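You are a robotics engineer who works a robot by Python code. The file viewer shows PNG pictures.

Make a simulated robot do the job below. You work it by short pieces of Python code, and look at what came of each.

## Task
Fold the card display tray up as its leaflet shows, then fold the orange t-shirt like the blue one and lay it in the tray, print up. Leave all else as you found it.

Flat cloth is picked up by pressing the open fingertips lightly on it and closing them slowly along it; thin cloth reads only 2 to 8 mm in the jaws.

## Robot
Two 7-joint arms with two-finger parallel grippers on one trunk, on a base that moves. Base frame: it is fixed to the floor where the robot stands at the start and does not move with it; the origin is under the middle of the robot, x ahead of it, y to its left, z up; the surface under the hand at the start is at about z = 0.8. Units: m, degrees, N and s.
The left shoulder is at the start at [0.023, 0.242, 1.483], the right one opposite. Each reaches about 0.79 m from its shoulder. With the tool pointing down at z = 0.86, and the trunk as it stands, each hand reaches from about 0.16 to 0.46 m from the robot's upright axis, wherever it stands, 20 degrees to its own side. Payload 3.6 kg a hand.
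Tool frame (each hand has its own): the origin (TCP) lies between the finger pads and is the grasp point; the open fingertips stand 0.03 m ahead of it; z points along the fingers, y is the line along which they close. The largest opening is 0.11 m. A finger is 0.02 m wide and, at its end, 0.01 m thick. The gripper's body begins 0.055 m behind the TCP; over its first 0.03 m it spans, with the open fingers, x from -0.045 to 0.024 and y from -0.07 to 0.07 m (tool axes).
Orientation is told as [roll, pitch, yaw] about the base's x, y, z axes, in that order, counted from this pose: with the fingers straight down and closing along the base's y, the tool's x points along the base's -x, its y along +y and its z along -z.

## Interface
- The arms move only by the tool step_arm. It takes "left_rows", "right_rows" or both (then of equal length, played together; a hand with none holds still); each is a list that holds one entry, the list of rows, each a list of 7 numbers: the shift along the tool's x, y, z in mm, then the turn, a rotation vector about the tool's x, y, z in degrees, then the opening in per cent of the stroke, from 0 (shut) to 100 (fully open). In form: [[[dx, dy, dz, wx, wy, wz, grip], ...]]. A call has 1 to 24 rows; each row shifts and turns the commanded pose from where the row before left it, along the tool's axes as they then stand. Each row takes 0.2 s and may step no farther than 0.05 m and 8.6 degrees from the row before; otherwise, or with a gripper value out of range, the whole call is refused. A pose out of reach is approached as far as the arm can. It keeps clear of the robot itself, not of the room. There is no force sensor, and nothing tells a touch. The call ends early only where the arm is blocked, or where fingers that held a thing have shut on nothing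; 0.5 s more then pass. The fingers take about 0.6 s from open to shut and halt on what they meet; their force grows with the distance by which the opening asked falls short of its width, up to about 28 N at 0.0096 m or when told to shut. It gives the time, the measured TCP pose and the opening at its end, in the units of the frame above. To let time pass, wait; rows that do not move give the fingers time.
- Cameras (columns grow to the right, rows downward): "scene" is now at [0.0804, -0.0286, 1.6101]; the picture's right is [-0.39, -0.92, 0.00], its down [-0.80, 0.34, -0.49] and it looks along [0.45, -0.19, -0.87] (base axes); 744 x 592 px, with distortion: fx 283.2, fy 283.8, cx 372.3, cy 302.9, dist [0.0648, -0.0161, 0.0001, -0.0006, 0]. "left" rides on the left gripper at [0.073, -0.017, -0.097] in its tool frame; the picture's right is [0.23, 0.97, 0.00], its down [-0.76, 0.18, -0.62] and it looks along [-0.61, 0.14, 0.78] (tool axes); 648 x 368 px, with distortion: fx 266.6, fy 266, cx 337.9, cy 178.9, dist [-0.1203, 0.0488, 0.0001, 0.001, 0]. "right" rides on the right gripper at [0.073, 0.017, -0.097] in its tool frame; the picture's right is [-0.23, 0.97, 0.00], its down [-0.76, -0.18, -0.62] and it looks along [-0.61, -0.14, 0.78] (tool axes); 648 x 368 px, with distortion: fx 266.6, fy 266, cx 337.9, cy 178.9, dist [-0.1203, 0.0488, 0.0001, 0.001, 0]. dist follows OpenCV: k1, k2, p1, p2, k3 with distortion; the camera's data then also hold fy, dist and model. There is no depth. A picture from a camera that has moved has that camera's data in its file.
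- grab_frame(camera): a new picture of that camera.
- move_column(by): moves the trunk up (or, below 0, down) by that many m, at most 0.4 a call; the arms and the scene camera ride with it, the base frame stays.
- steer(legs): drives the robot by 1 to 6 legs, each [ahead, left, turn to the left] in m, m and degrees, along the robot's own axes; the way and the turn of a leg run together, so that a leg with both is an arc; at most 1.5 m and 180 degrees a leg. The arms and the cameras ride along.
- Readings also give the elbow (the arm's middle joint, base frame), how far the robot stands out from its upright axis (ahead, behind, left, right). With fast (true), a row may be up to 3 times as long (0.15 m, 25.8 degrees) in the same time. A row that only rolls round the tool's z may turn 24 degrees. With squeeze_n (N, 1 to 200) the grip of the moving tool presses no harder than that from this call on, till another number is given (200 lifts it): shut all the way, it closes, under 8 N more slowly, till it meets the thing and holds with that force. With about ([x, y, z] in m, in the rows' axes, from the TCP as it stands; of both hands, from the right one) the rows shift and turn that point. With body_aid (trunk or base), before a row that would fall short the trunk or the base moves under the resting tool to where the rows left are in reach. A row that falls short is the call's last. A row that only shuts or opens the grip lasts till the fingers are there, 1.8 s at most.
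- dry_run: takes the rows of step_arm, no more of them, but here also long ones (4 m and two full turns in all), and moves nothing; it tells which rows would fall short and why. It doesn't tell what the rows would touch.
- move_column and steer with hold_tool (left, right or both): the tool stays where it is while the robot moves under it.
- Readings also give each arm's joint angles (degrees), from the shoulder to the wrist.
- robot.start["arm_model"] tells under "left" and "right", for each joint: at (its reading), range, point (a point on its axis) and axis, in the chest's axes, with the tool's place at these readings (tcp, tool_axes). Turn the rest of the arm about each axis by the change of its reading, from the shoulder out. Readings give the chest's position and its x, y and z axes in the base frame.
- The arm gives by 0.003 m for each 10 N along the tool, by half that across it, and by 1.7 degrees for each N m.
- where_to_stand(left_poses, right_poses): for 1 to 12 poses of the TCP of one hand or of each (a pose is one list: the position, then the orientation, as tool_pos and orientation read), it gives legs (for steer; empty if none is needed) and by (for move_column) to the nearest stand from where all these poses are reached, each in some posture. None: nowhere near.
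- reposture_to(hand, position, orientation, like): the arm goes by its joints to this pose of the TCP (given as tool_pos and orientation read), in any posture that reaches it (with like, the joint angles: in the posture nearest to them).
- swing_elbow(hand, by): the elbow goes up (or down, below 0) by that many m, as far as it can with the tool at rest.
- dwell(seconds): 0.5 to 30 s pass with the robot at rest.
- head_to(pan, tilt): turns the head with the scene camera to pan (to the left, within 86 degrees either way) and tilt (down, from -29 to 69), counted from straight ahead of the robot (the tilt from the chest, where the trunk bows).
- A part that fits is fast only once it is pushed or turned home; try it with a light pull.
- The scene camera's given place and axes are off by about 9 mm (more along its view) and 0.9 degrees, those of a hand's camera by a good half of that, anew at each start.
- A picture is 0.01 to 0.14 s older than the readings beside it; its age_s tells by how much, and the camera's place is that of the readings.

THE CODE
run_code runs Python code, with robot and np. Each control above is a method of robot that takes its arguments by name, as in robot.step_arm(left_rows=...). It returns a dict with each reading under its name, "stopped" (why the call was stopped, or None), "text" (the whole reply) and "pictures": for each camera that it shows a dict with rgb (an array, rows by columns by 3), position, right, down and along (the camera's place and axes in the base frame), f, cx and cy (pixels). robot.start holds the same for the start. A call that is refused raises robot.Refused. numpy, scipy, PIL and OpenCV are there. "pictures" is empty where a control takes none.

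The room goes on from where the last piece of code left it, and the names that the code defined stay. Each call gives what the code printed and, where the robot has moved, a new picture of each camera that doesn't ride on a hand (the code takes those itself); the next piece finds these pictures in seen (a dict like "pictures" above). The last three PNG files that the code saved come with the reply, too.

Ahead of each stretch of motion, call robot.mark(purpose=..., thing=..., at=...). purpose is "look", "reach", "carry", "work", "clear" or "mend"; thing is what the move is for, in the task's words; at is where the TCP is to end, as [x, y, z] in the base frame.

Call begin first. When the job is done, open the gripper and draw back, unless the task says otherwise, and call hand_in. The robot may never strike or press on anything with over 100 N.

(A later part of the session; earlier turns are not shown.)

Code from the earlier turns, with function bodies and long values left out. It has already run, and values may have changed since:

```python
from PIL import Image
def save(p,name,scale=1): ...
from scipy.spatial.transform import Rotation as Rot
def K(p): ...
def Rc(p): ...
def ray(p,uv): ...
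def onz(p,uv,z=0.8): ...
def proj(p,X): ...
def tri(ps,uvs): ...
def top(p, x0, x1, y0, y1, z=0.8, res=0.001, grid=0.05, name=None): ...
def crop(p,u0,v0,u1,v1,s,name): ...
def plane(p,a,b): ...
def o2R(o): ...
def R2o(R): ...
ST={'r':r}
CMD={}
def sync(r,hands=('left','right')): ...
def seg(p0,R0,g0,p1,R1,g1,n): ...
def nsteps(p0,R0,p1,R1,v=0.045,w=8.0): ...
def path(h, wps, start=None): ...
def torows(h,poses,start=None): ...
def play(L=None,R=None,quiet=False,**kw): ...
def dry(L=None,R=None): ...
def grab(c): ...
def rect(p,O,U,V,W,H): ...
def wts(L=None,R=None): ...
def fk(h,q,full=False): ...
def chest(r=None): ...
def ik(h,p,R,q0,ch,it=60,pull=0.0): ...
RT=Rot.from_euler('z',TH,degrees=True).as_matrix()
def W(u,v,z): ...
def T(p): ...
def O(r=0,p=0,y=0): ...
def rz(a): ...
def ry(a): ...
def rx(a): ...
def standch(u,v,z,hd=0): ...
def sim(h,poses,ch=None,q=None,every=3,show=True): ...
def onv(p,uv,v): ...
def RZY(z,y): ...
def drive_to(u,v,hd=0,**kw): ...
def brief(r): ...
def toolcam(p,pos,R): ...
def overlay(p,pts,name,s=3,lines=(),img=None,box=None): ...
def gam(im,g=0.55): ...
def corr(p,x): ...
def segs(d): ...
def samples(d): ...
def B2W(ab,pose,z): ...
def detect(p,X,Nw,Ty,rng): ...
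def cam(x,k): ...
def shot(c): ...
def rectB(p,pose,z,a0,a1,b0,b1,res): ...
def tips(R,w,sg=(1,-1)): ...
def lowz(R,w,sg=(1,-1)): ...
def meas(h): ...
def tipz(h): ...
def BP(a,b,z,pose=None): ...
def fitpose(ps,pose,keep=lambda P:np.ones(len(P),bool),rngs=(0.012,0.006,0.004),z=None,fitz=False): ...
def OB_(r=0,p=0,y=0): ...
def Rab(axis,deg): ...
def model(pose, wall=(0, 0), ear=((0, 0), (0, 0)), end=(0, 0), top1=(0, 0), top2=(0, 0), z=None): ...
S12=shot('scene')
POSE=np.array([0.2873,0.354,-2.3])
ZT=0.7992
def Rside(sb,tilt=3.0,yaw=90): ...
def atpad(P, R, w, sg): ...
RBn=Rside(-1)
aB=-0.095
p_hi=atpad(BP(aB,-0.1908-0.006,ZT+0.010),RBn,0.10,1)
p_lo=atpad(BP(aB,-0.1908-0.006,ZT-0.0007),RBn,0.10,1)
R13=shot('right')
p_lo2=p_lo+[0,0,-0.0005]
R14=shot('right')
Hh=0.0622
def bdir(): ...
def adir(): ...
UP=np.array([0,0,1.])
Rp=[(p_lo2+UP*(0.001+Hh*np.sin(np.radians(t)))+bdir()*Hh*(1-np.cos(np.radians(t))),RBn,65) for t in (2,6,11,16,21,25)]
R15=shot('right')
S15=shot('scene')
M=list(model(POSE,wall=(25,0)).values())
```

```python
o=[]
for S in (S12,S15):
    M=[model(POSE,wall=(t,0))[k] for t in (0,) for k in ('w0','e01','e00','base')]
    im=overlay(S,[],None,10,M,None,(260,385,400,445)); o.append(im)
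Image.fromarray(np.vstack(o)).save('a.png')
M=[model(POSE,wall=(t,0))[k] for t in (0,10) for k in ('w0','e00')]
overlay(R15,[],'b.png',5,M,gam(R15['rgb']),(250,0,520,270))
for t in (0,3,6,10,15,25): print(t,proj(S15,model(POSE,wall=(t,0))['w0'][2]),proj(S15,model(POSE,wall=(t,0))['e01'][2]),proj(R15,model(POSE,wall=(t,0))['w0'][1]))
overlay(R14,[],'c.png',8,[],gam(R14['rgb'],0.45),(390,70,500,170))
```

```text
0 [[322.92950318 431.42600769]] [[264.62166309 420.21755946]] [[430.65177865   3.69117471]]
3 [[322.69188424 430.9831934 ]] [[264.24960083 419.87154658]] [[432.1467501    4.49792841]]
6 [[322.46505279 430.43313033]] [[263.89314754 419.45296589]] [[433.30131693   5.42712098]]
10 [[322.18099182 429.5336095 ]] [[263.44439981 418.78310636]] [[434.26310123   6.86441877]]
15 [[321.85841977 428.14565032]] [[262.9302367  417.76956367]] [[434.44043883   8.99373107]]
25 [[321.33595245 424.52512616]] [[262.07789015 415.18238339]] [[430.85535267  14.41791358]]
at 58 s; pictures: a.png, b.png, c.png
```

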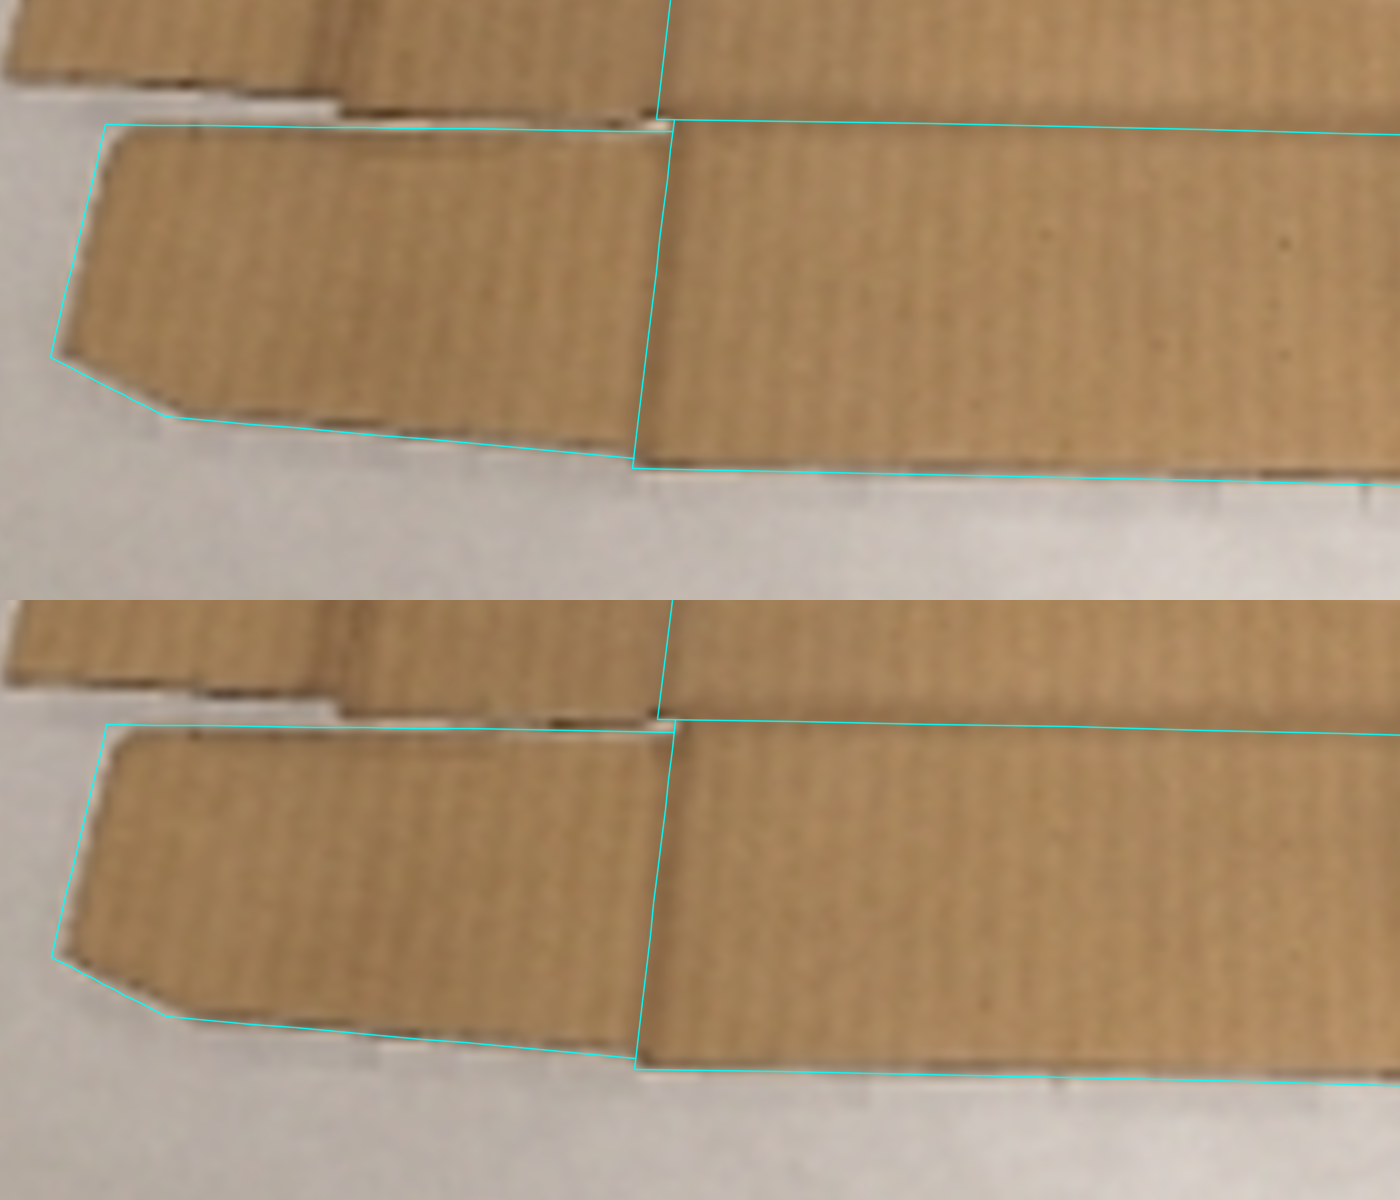

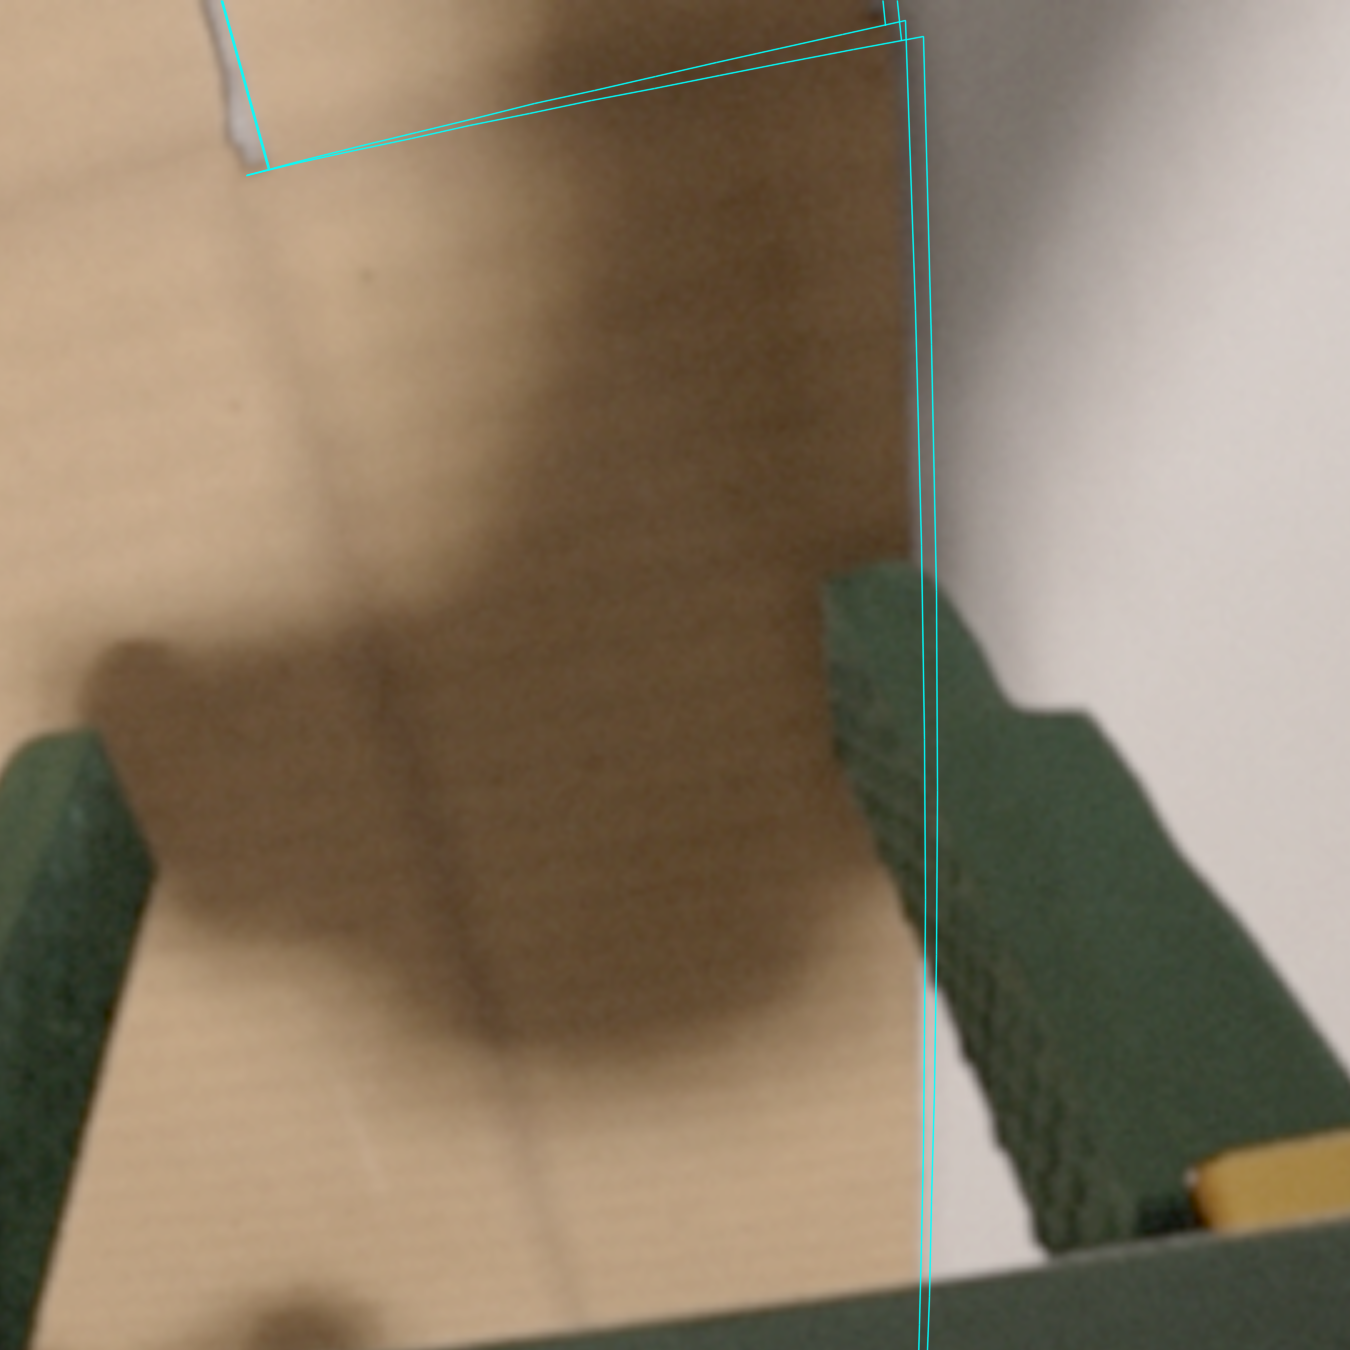

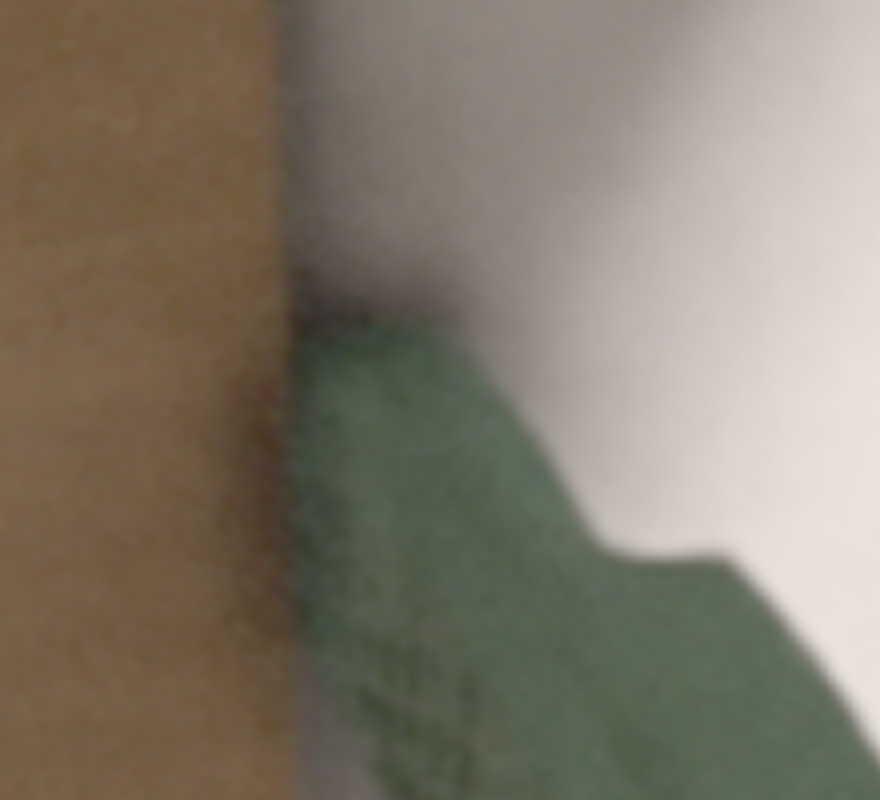

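```python
POSE=np.array([0.2883,0.354,-2.2])
RBn=Rside(-1,3.5)
w0=0.085
def g(w): return w/0.11*100
p_hi=atpad(BP(aB,-0.1908-0.005,ZT+0.010),RBn,w0,1); p_lo=atpad(BP(aB,-0.1908-0.005,ZT-0.0007),RBn,w0,1)
robot.mark(purpose='mend',thing='near wall of the card display tray',at=list(p_lo))
def st(h='right'):
    p,R,w=meas(h); print('w',w,'err',np.round((p-CMD[h][0])@RT*1000,1),'tip',tipz(h),'rot',np.round(Rot.from_matrix(RT.T@R@CMD[h][1].T@RT).as_rotvec(degrees=True),1),'t',ST['r']['clock'])
play(R=path('right',[(p_hi,RBn,g(w0),2),(p_lo,RBn,g(w0),2)]),quiet=True); st()
play(R=[(p_lo,RBn,g(w0-0.008)),(p_lo,RBn,g(w0-0.025))],quiet=True,squeeze_n=3); st()
play(R=[(p_lo-UP*0.005,RBn,g(w0-0.025))]*2,quiet=True); st()
wc=meas('right')[2]; LOG=[]
robot.mark(purpose='work',thing='near wall of the card display tray',at=list(p_lo+UP*0.02))
for hgt in (0.002,0.005,0.009,0.014):
    play(R=[(p_lo+UP*(hgt+0.0007)+bdir()*(Hh-np.sqrt(Hh**2-hgt**2)),RBn,g(w0-0.025))],quiet=True); print(hgt,end=' '); st()
    LOG.append((shot('right'),shot('scene')))
    if meas('right')[2]<wc-0.008: break
overlay(LOG[-1][0],[],'a.png',2,[],gam(LOG[-1][0]['rgb']))
```

```text
w 0.0844 err [0.5 1.8 0.9] tip [np.float64(0.7991), np.float64(0.8043)] rot [ 0.2  0.2 -0.3] t 58.6
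w 0.0712 err [-2.4  1.9  0.1] tip [np.float64(0.799), np.float64(0.8028)] rot [ 0.3  0.7 -0.1] t 64.2
w 0.071 err [-2.2  2.   4.6] tip [np.float64(0.7989), np.float64(0.8019)] rot [0.3 1.3 0. ] t 65.0
0.002 w 0.0712 err [-2.   1.8 -1.4] tip [np.float64(0.8001), np.float64(0.8041)] rot [ 0.3  0.6 -0.1] t 65.7
0.005 w 0.0712 err [-2.2  1.8 -1.3] tip [np.float64(0.8031), np.float64(0.8073)] rot [0.2 0.4 0. ] t 66.5
0.009 w 0.0712 err [-2.4  1.5 -1.6] tip [np.float64(0.8067), np.float64(0.8111)] rot [0.2 0.3 0. ] t 67.3
0.014 w 0.0615 err [ 1.   1.2 -0.7] tip [np.float64(0.8127), np.float64(0.8169)] rot [ 0.1 -0.  -0.1] t 68.6
at 69 s; pictures: scene, a.png
```

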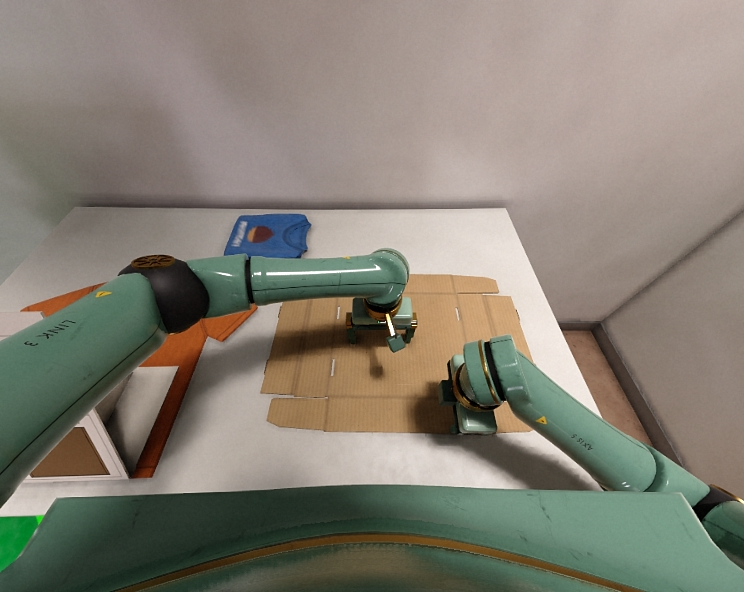

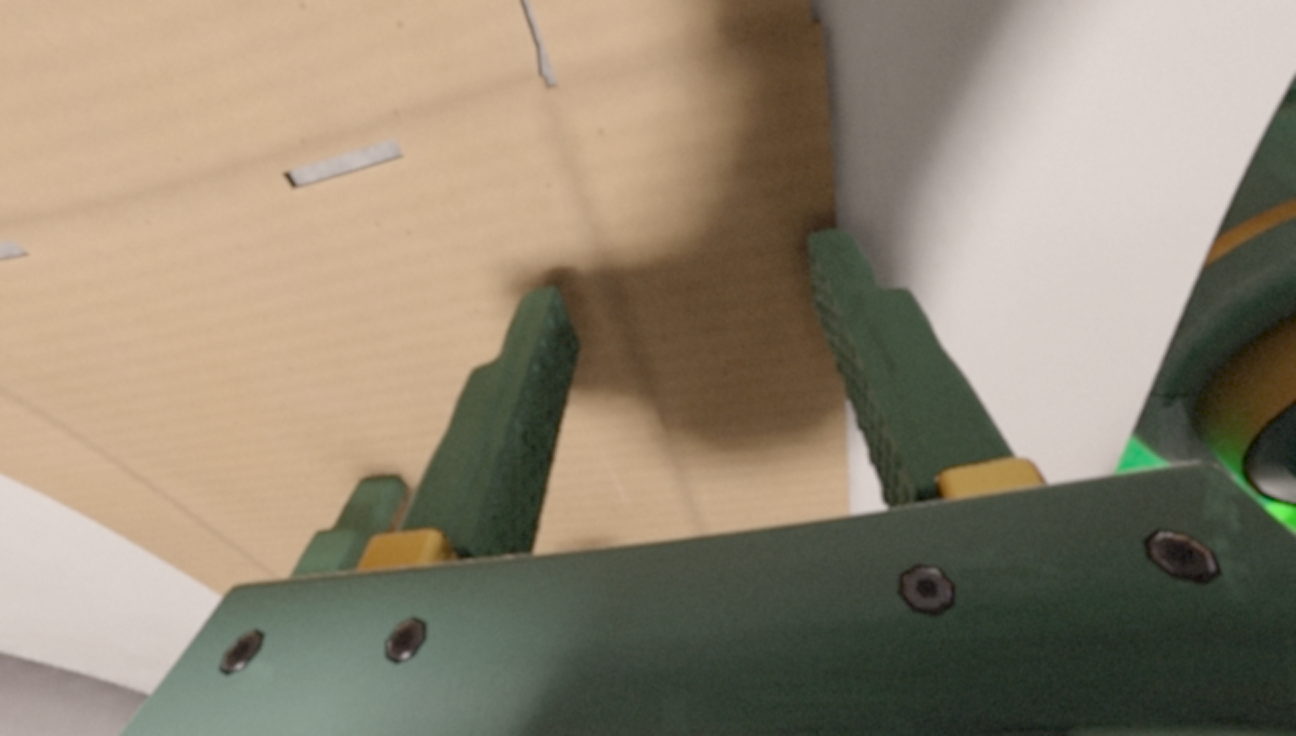

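```python
o=[overlay(l[0],[],None,7,[],gam(l[0]['rgb'],0.45),(385,0,450,150)) for l in LOG]
Image.fromarray(np.hstack(o)).save('a.png')
o=[overlay(l[1],[],None,7,[],None,(255,385,455,440)) for l in LOG]
Image.fromarray(np.vstack(o)).save('b.png')
```

```text
at 69 s; pictures: a.png, b.png
```

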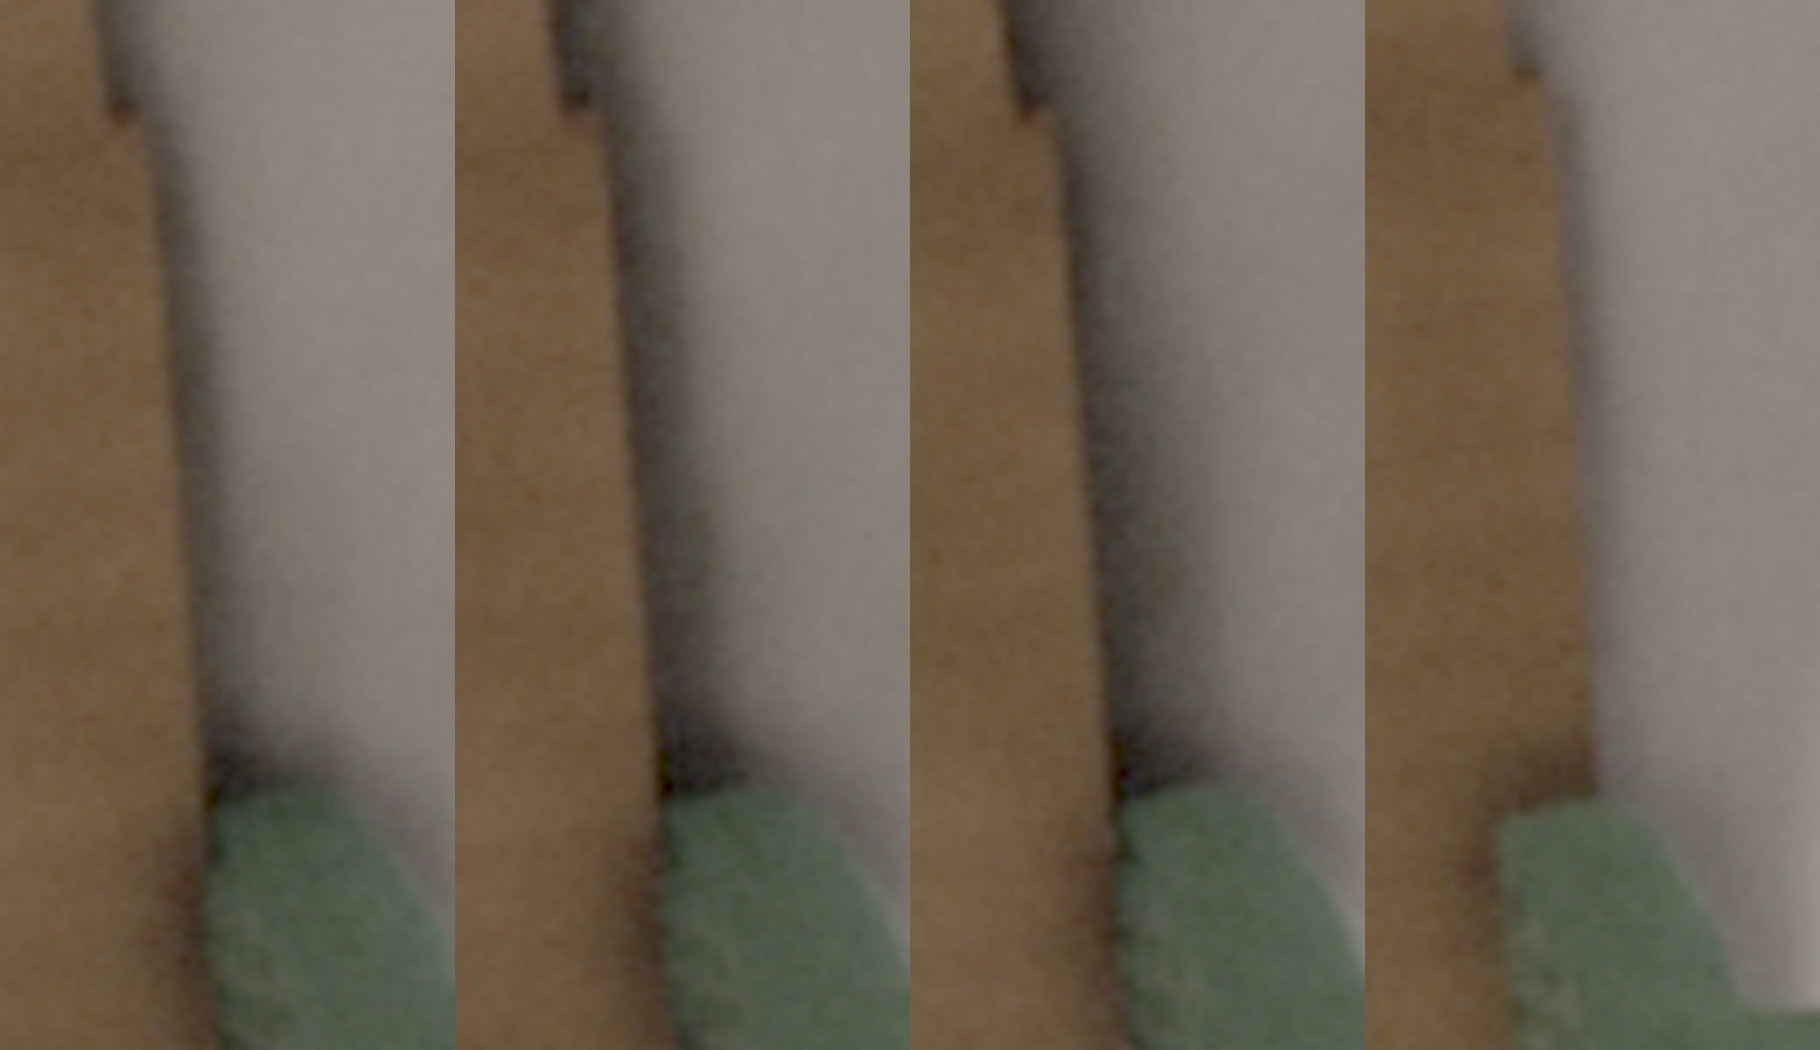

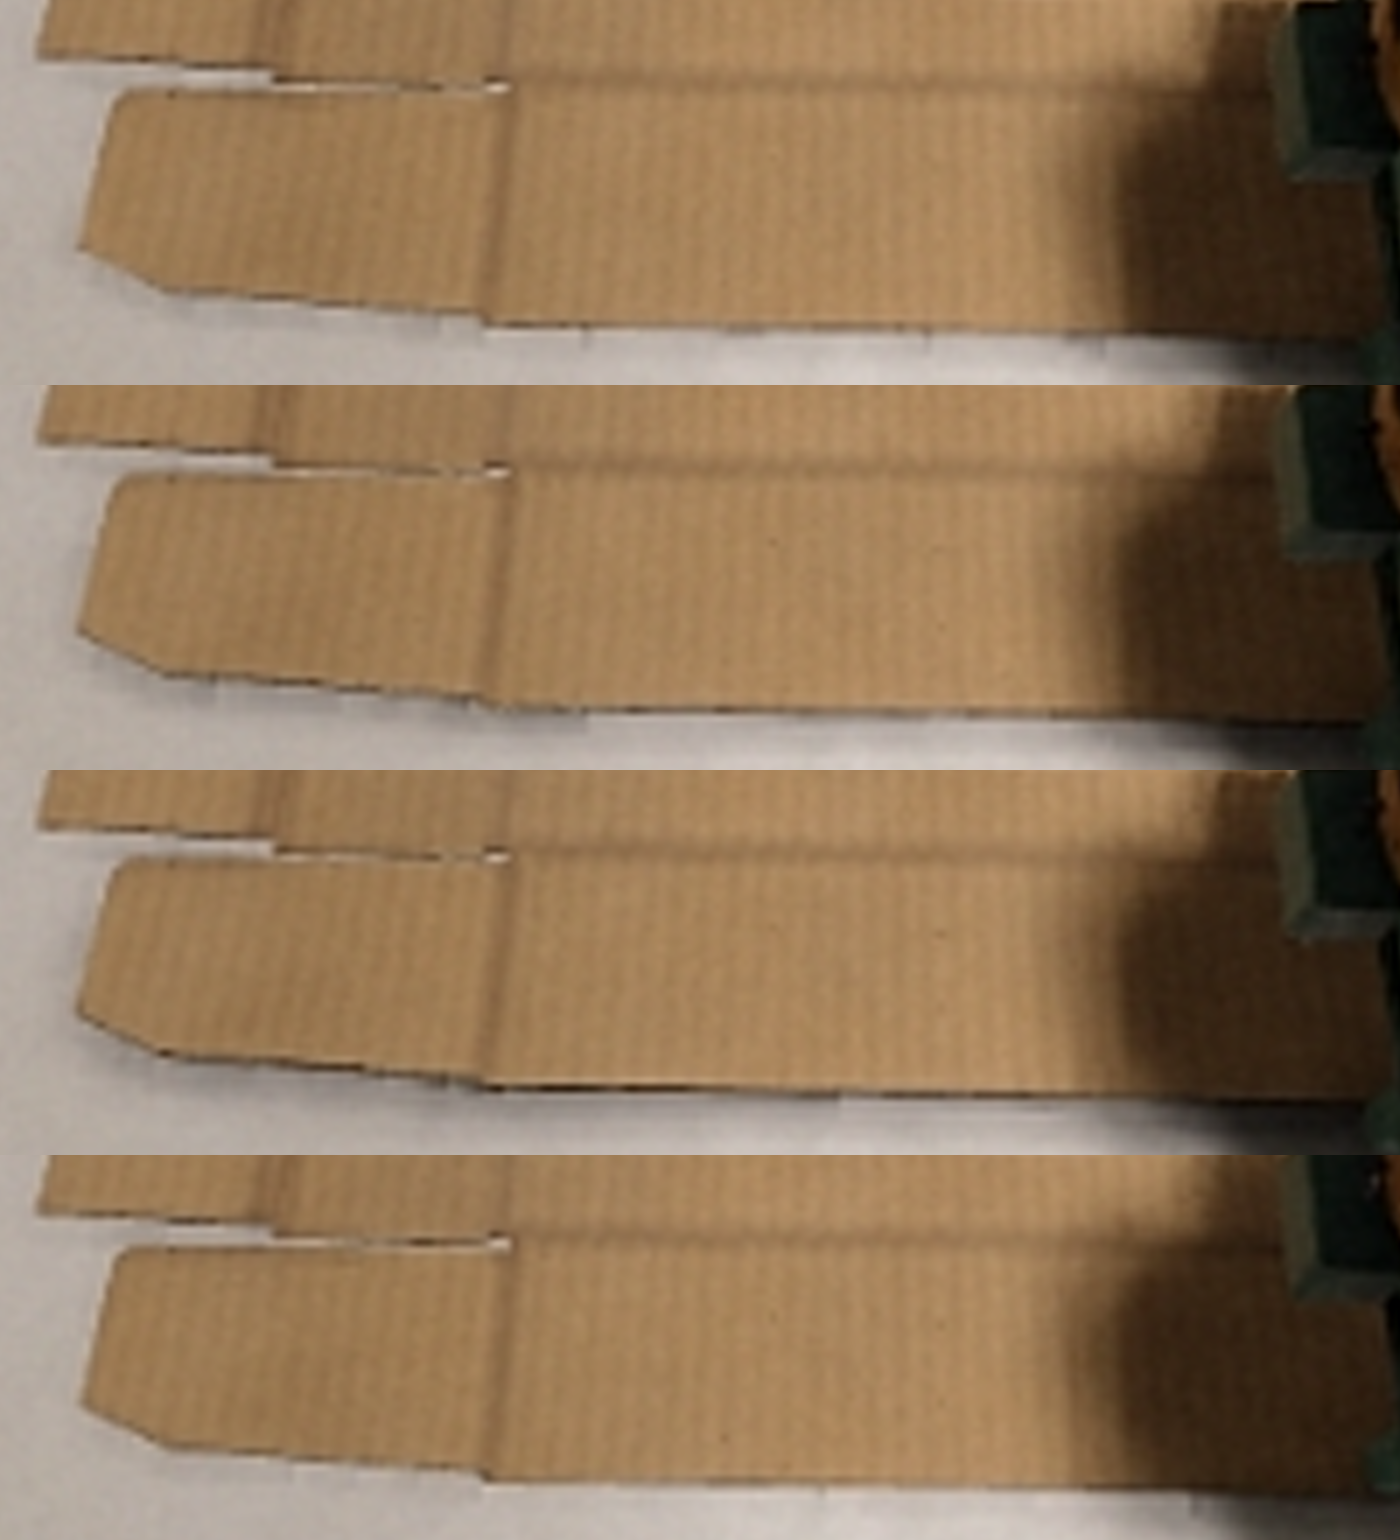

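```python
def Rw(sb,psi=0,dl=0,tilt=2.5,yaw=90): return RT@rz(POSE[2]+dl)@ry(sb*tilt)@rx(psi)@o2R([0,0,yaw])
def at(P,R,loc): return np.array(P)-R@np.array(loc)
ZT=0.7991; w0=0.08; Lr=0.1915-0.1286; pre=0.0022
def arcpt(sb,a,th,rad,z0=None): return BP(a,sb*(0.1286+rad*np.cos(np.radians(th))),(ZT if z0 is None else z0)+rad*np.sin(np.radians(th)))
c1=[-0.01,w0/2,0.03]; a1=aB+0.01
R0_=Rw(-1,0,-2.5)
Rp=path('right',[(at(BP(a1,-0.1915-0.005,ZT+0.008),R0_,c1),R0_,g(w0),2),(at(BP(a1,-0.1915-0.004,ZT),R0_,c1),R0_,g(w0),1),(at(BP(a1,-0.1915-0.002,ZT-0.0008),R0_,c1),R0_,g(w0),1),(at(BP(a1,-0.1915+pre,ZT-0.0008),R0_,c1),R0_,g(w0),2)])
robot.mark(purpose='mend',thing='near wall of the card display tray',at=list(Rp[-1][0]))
play(R=Rp,quiet=True,squeeze_n=200); st()
Rp=[]
for psi,dl in ((0,-2.5),(8,-2.5),(16,-2.5),(24,-2.0)):
    h1=0.02*np.sin(np.radians(psi))+0.0008; Rr=Rw(-1,psi,dl)
    Rp.append((at(arcpt(-1,a1,np.degrees(np.arcsin(h1/Lr)),Lr-pre),Rr,c1),Rr,g(w0)))
Rr=Rw(-1,24,1.0); cm=[0,w0/2,0.03-0.01*np.tan(np.radians(24))]; am=a1-0.01/np.cos(np.radians(24))
for th in (9.5,14,20,26,32): Rp.append((at(arcpt(-1,am,th,Lr-pre),Rr,cm),Rr,g(w0)))
d=dry(R=Rp)
if 'every row' in d['text']:
    robot.mark(purpose='work',thing='near wall of the card display tray',at=list(Rp[-1][0]))
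    play(R=Rp,quiet=True); st()
    R16=shot('right'); S16=shot('scene')
    M=list(model(POSE,wall=(32,0)).values()); overlay(R16,[],'a.png',2,M,gam(R16['rgb'])); overlay(S16,[],'b.png',4,M,None,(250,245,560,460))
```

```text
w 0.0802 err [-1.3  1.7  0.6] tip [np.float64(0.799), np.float64(0.8019)] rot [0.1 0.6 0.2] t 70.1
every row is in reach
w 0.0796 err [ 0.5  1.5 -0.5] tip [np.float64(0.8223), np.float64(0.8261)] rot [ 0.1  0.  -0.1] t 72.2
at 72 s; pictures: scene, a.png, b.png
```

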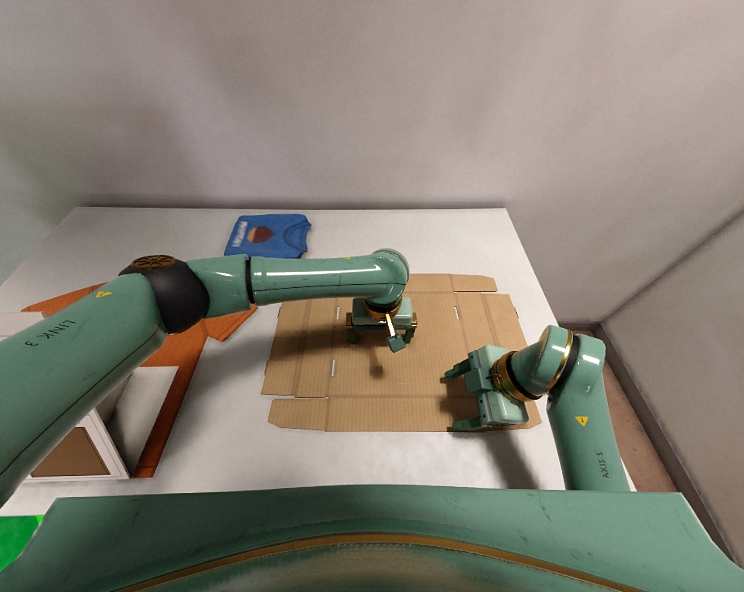

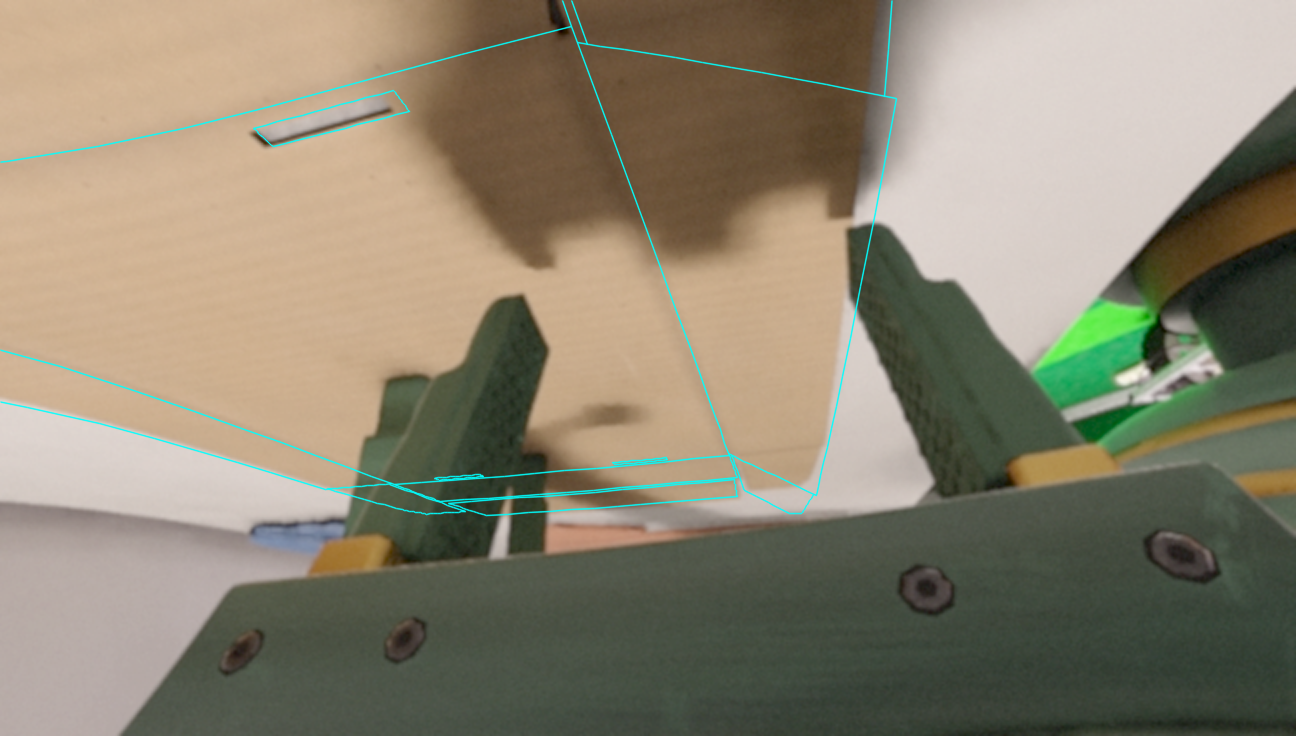

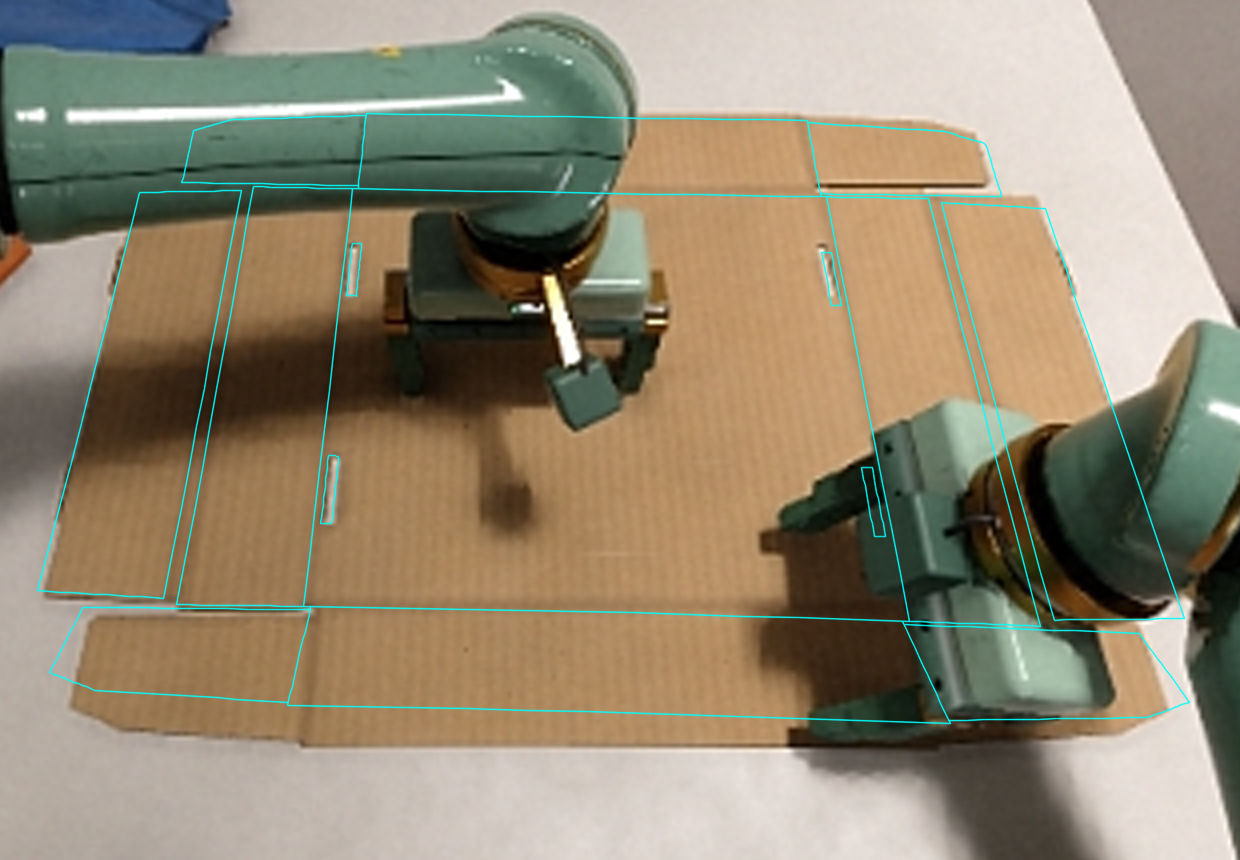

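```python
ps=fitpose([S16],POSE,rngs=(0.008,0.005,0.004)); pr=fitpose([R16],ps,fitz=True,rngs=(0.006,0.004)); L16=shot('left'); fitpose([L16],ps,fitz=True,rngs=(0.006,0.004))
print('S12',fitpose([S12],POSE,rngs=(0.005,0.004)))
POSE=ps+np.array([0.2883,0.354,-2.2])-fitpose([LOG[2][1]],POSE,keep=lambda P:P[:,1]>-0.12,rngs=(0.005,0.004)); print(POSE)
def rockpath(sb,a1,w0,pre,Lr,ths,psi1=26,al1=12,side=1):
    # side=+1: hand leans to the right.  returns (approach, rock, arc)
    sg=-sb; c1=[-0.01*side,sg*w0/2,0.03]; dl=2.5*sb*side
    R0_=Rw(sb,0,dl,2.8); e=0.1286+Lr
    ap=[(at(BP(a1,sb*(e+0.006),ZT+0.008),R0_,c1),R0_,g(w0),2),(at(BP(a1,sb*(e+0.004),ZT),R0_,c1),R0_,g(w0),1),(at(BP(a1,sb*(e+0.001),ZT-0.0006),R0_,c1),R0_,g(w0),1),(at(BP(a1,sb*(e-pre),ZT-0.0006),R0_,c1),R0_,g(w0),2)]
    rk=[]
    for f,fa in ((0,0),(0.25,0),(0.5,0.15),(0.75,0.5),(1,1)):
        psi=psi1*f; al=2.8+(al1-2.8)*fa; Rr=Rw(sb,side*psi,dl,al)
        h1=(Rr@np.array(c1))[2]-lowz(Rr,w0,(sg,))+0.0006
        rk.append((at(arcpt(sb,a1,np.degrees(np.arcsin(h1/Lr)),Lr-pre),Rr,c1),Rr,g(w0)))
    print('rock height',h1)
    Rr=Rw(sb,side*psi1,0,al1); cm=[0,sg*w0/2,0.03-0.01*np.tan(np.radians(psi1))]; am=a1-side*0.01/np.cos(np.radians(psi1))
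    ar=[(at(arcpt(sb,am,th,Lr-pre),Rr,cm),Rr,g(w0)) for th in ths]
    return ap,rk,ar,am,cm
ap,rk,ar,am,cm=rockpath(-1,-0.036,0.075,0.005,Lr,(11.5,16,22,28))
Rp=path('right',ap); Lp=[(CMD['left'][0]-UP*0.0035,CMD['left'][1],100)]
dry(Lp,Rp+rk+ar)
```

```text
pose [ 0.2912  0.3536 -0.9897  0.8007] n 98 med 0.25
pose [ 0.2896  0.3555 -1.457   0.7998] n 62 med 0.53
pose [ 0.2885  0.3528 -0.309   0.8015] n 11 med 0.15
pose [ 0.2881  0.3528 -2.2573  0.8007] n 84 med 0.25
S12 [ 0.28812676  0.35284499 -2.25731164]
pose [ 0.2878  0.3535 -1.6537  0.8007] n 59 med 0.25
[ 0.29169484  0.35412432 -1.53596465]
rock height 0.010631215544977576
every row is in reach
at 72 s; pictures: scene
```

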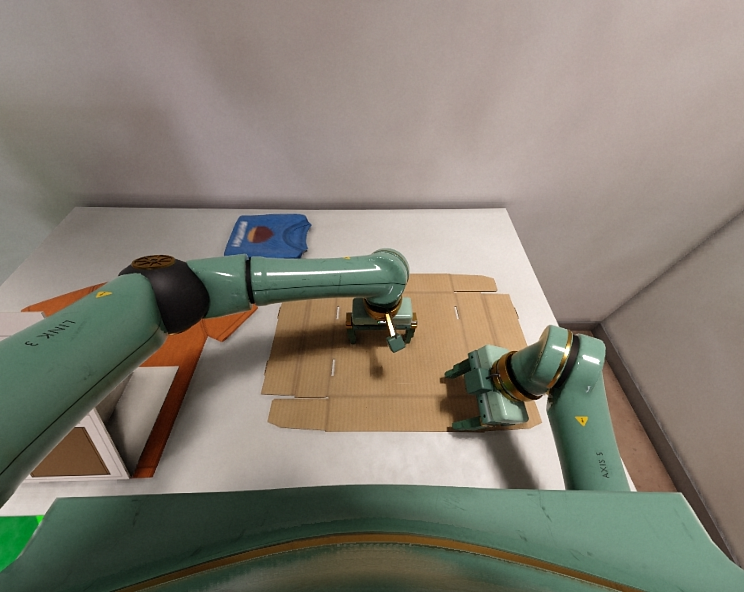

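```python
POSE=np.array([0.2905,0.354,-1.2])
ap,rk,ar,am,cm=rockpath(-1,-0.036,0.075,0.005,Lr,(11.5,16,22,28),psi1=24,al1=10)
Rp=path('right',ap); Lp=[(CMD['left'][0]-UP*0.0035,CMD['left'][1],100)]
robot.mark(purpose='mend',thing='near wall of the card display tray',at=list(Rp[-1][0]))
play(Lp,Rp,quiet=True); st(); st('left')
def ferr(h='right'): return (meas(h)[0]-CMD[h][0])@bdir()
if ferr()<-0.002:
    robot.mark(purpose='work',thing='near wall of the card display tray',at=list(ar[-1][0]))
    play(R=rk,quiet=True); st(); R17=shot('right')
    if ferr()<-0.001:
        play(R=ar,quiet=True); st()
R18=shot('right'); S18=shot('scene')
M=list(model(POSE,wall=(28,0)).values()); overlay(R18,[],'a.png',2,M,gam(R18['rgb'])); overlay(S18,[],'b.png',4,M,None,(250,245,560,460))
```

```text
rock height 0.009826685234372662
w 0.0751 err [-4.6  1.2  0.6] tip [np.float64(0.7994), np.float64(0.8021)] rot [ 0.2  0.9 -0.1] t 73.8
w 0.1095 err [ 0.9 -0.8  9.1] tip [np.float64(0.8033), np.float64(0.8031)] rot [ 0.1 -0.6  0.1] t 73.8
stopped: stopped in row 4 (left hand): the arm was blocked; the commanded pose is now the measured one t 74.9 chest [-0.103  0.419  1.222]
  left [0.2873 0.394  0.8335] [ 0.1 -0.5  0.4] w 0.1099 err mm [ 2.3 -1.   9.3] deg 0.6 elb [0.2  0.66 1.09] q [ 72   6 -94  81  95 -95 108]
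  right [0.136  0.3092 0.8317] [-1.9 -3.9 86.6] w 0.0742 err mm [ 0.5 10.7 -5.9] deg 21.6 elb [-0.08  0.13  0.91] q [  3  11 -34 128 126 152  70]
clock: 74.9
left_tool_pos: [0.4514, 0.0015, 0.8335]
left_orientation: [0.1, -0.5, 7.5]
left_width: 0.1099
left_joint angles: [72.1, 6.3, -94.5, 81.0, 94.8, -95.3, 107.6]
left_elbow: [0.3341, 0.259, 1.087]
right_tool_pos: [0.3117, -0.1014, 0.8317]
right_orientation: [-1.9, -3.9, 93.7]
right_width: 0.0742
right_joint angles: [3.1, 11.3, -34.5, 128.1, 126.4, 152.1, 69.5]
right_elbow: [0.118, -0.304, 0.91]
right joints allow a turn about the tool's z of: [50.0, -280.0]
trunk travel left (down, up): [-0.336, 0.428]
robot x, y, heading: [0.0218, -0.0277, 6.5]
stands out: [0.49, 0.32, 0.31, 0.36]
chest position: [0.0607, -0.0216, 1.222]
chest axes: [[0.9865, 0.1137, -0.1177], [-0.1145, 0.9934, 0.0], [0.1169, 0.0135, 0.993]]
head pan, tilt: [0.1, 55.0]
stopped in row 4 (left hand): the arm was blocked; the commanded pose is now the measured one
w 0.0742 err [0. 0. 0.] tip [np.float64(0.7996), np.float64(0.8023)] rot [ 0. -0.  0.] t 74.9
at 75 s; pictures: scene, a.png, b.png
```

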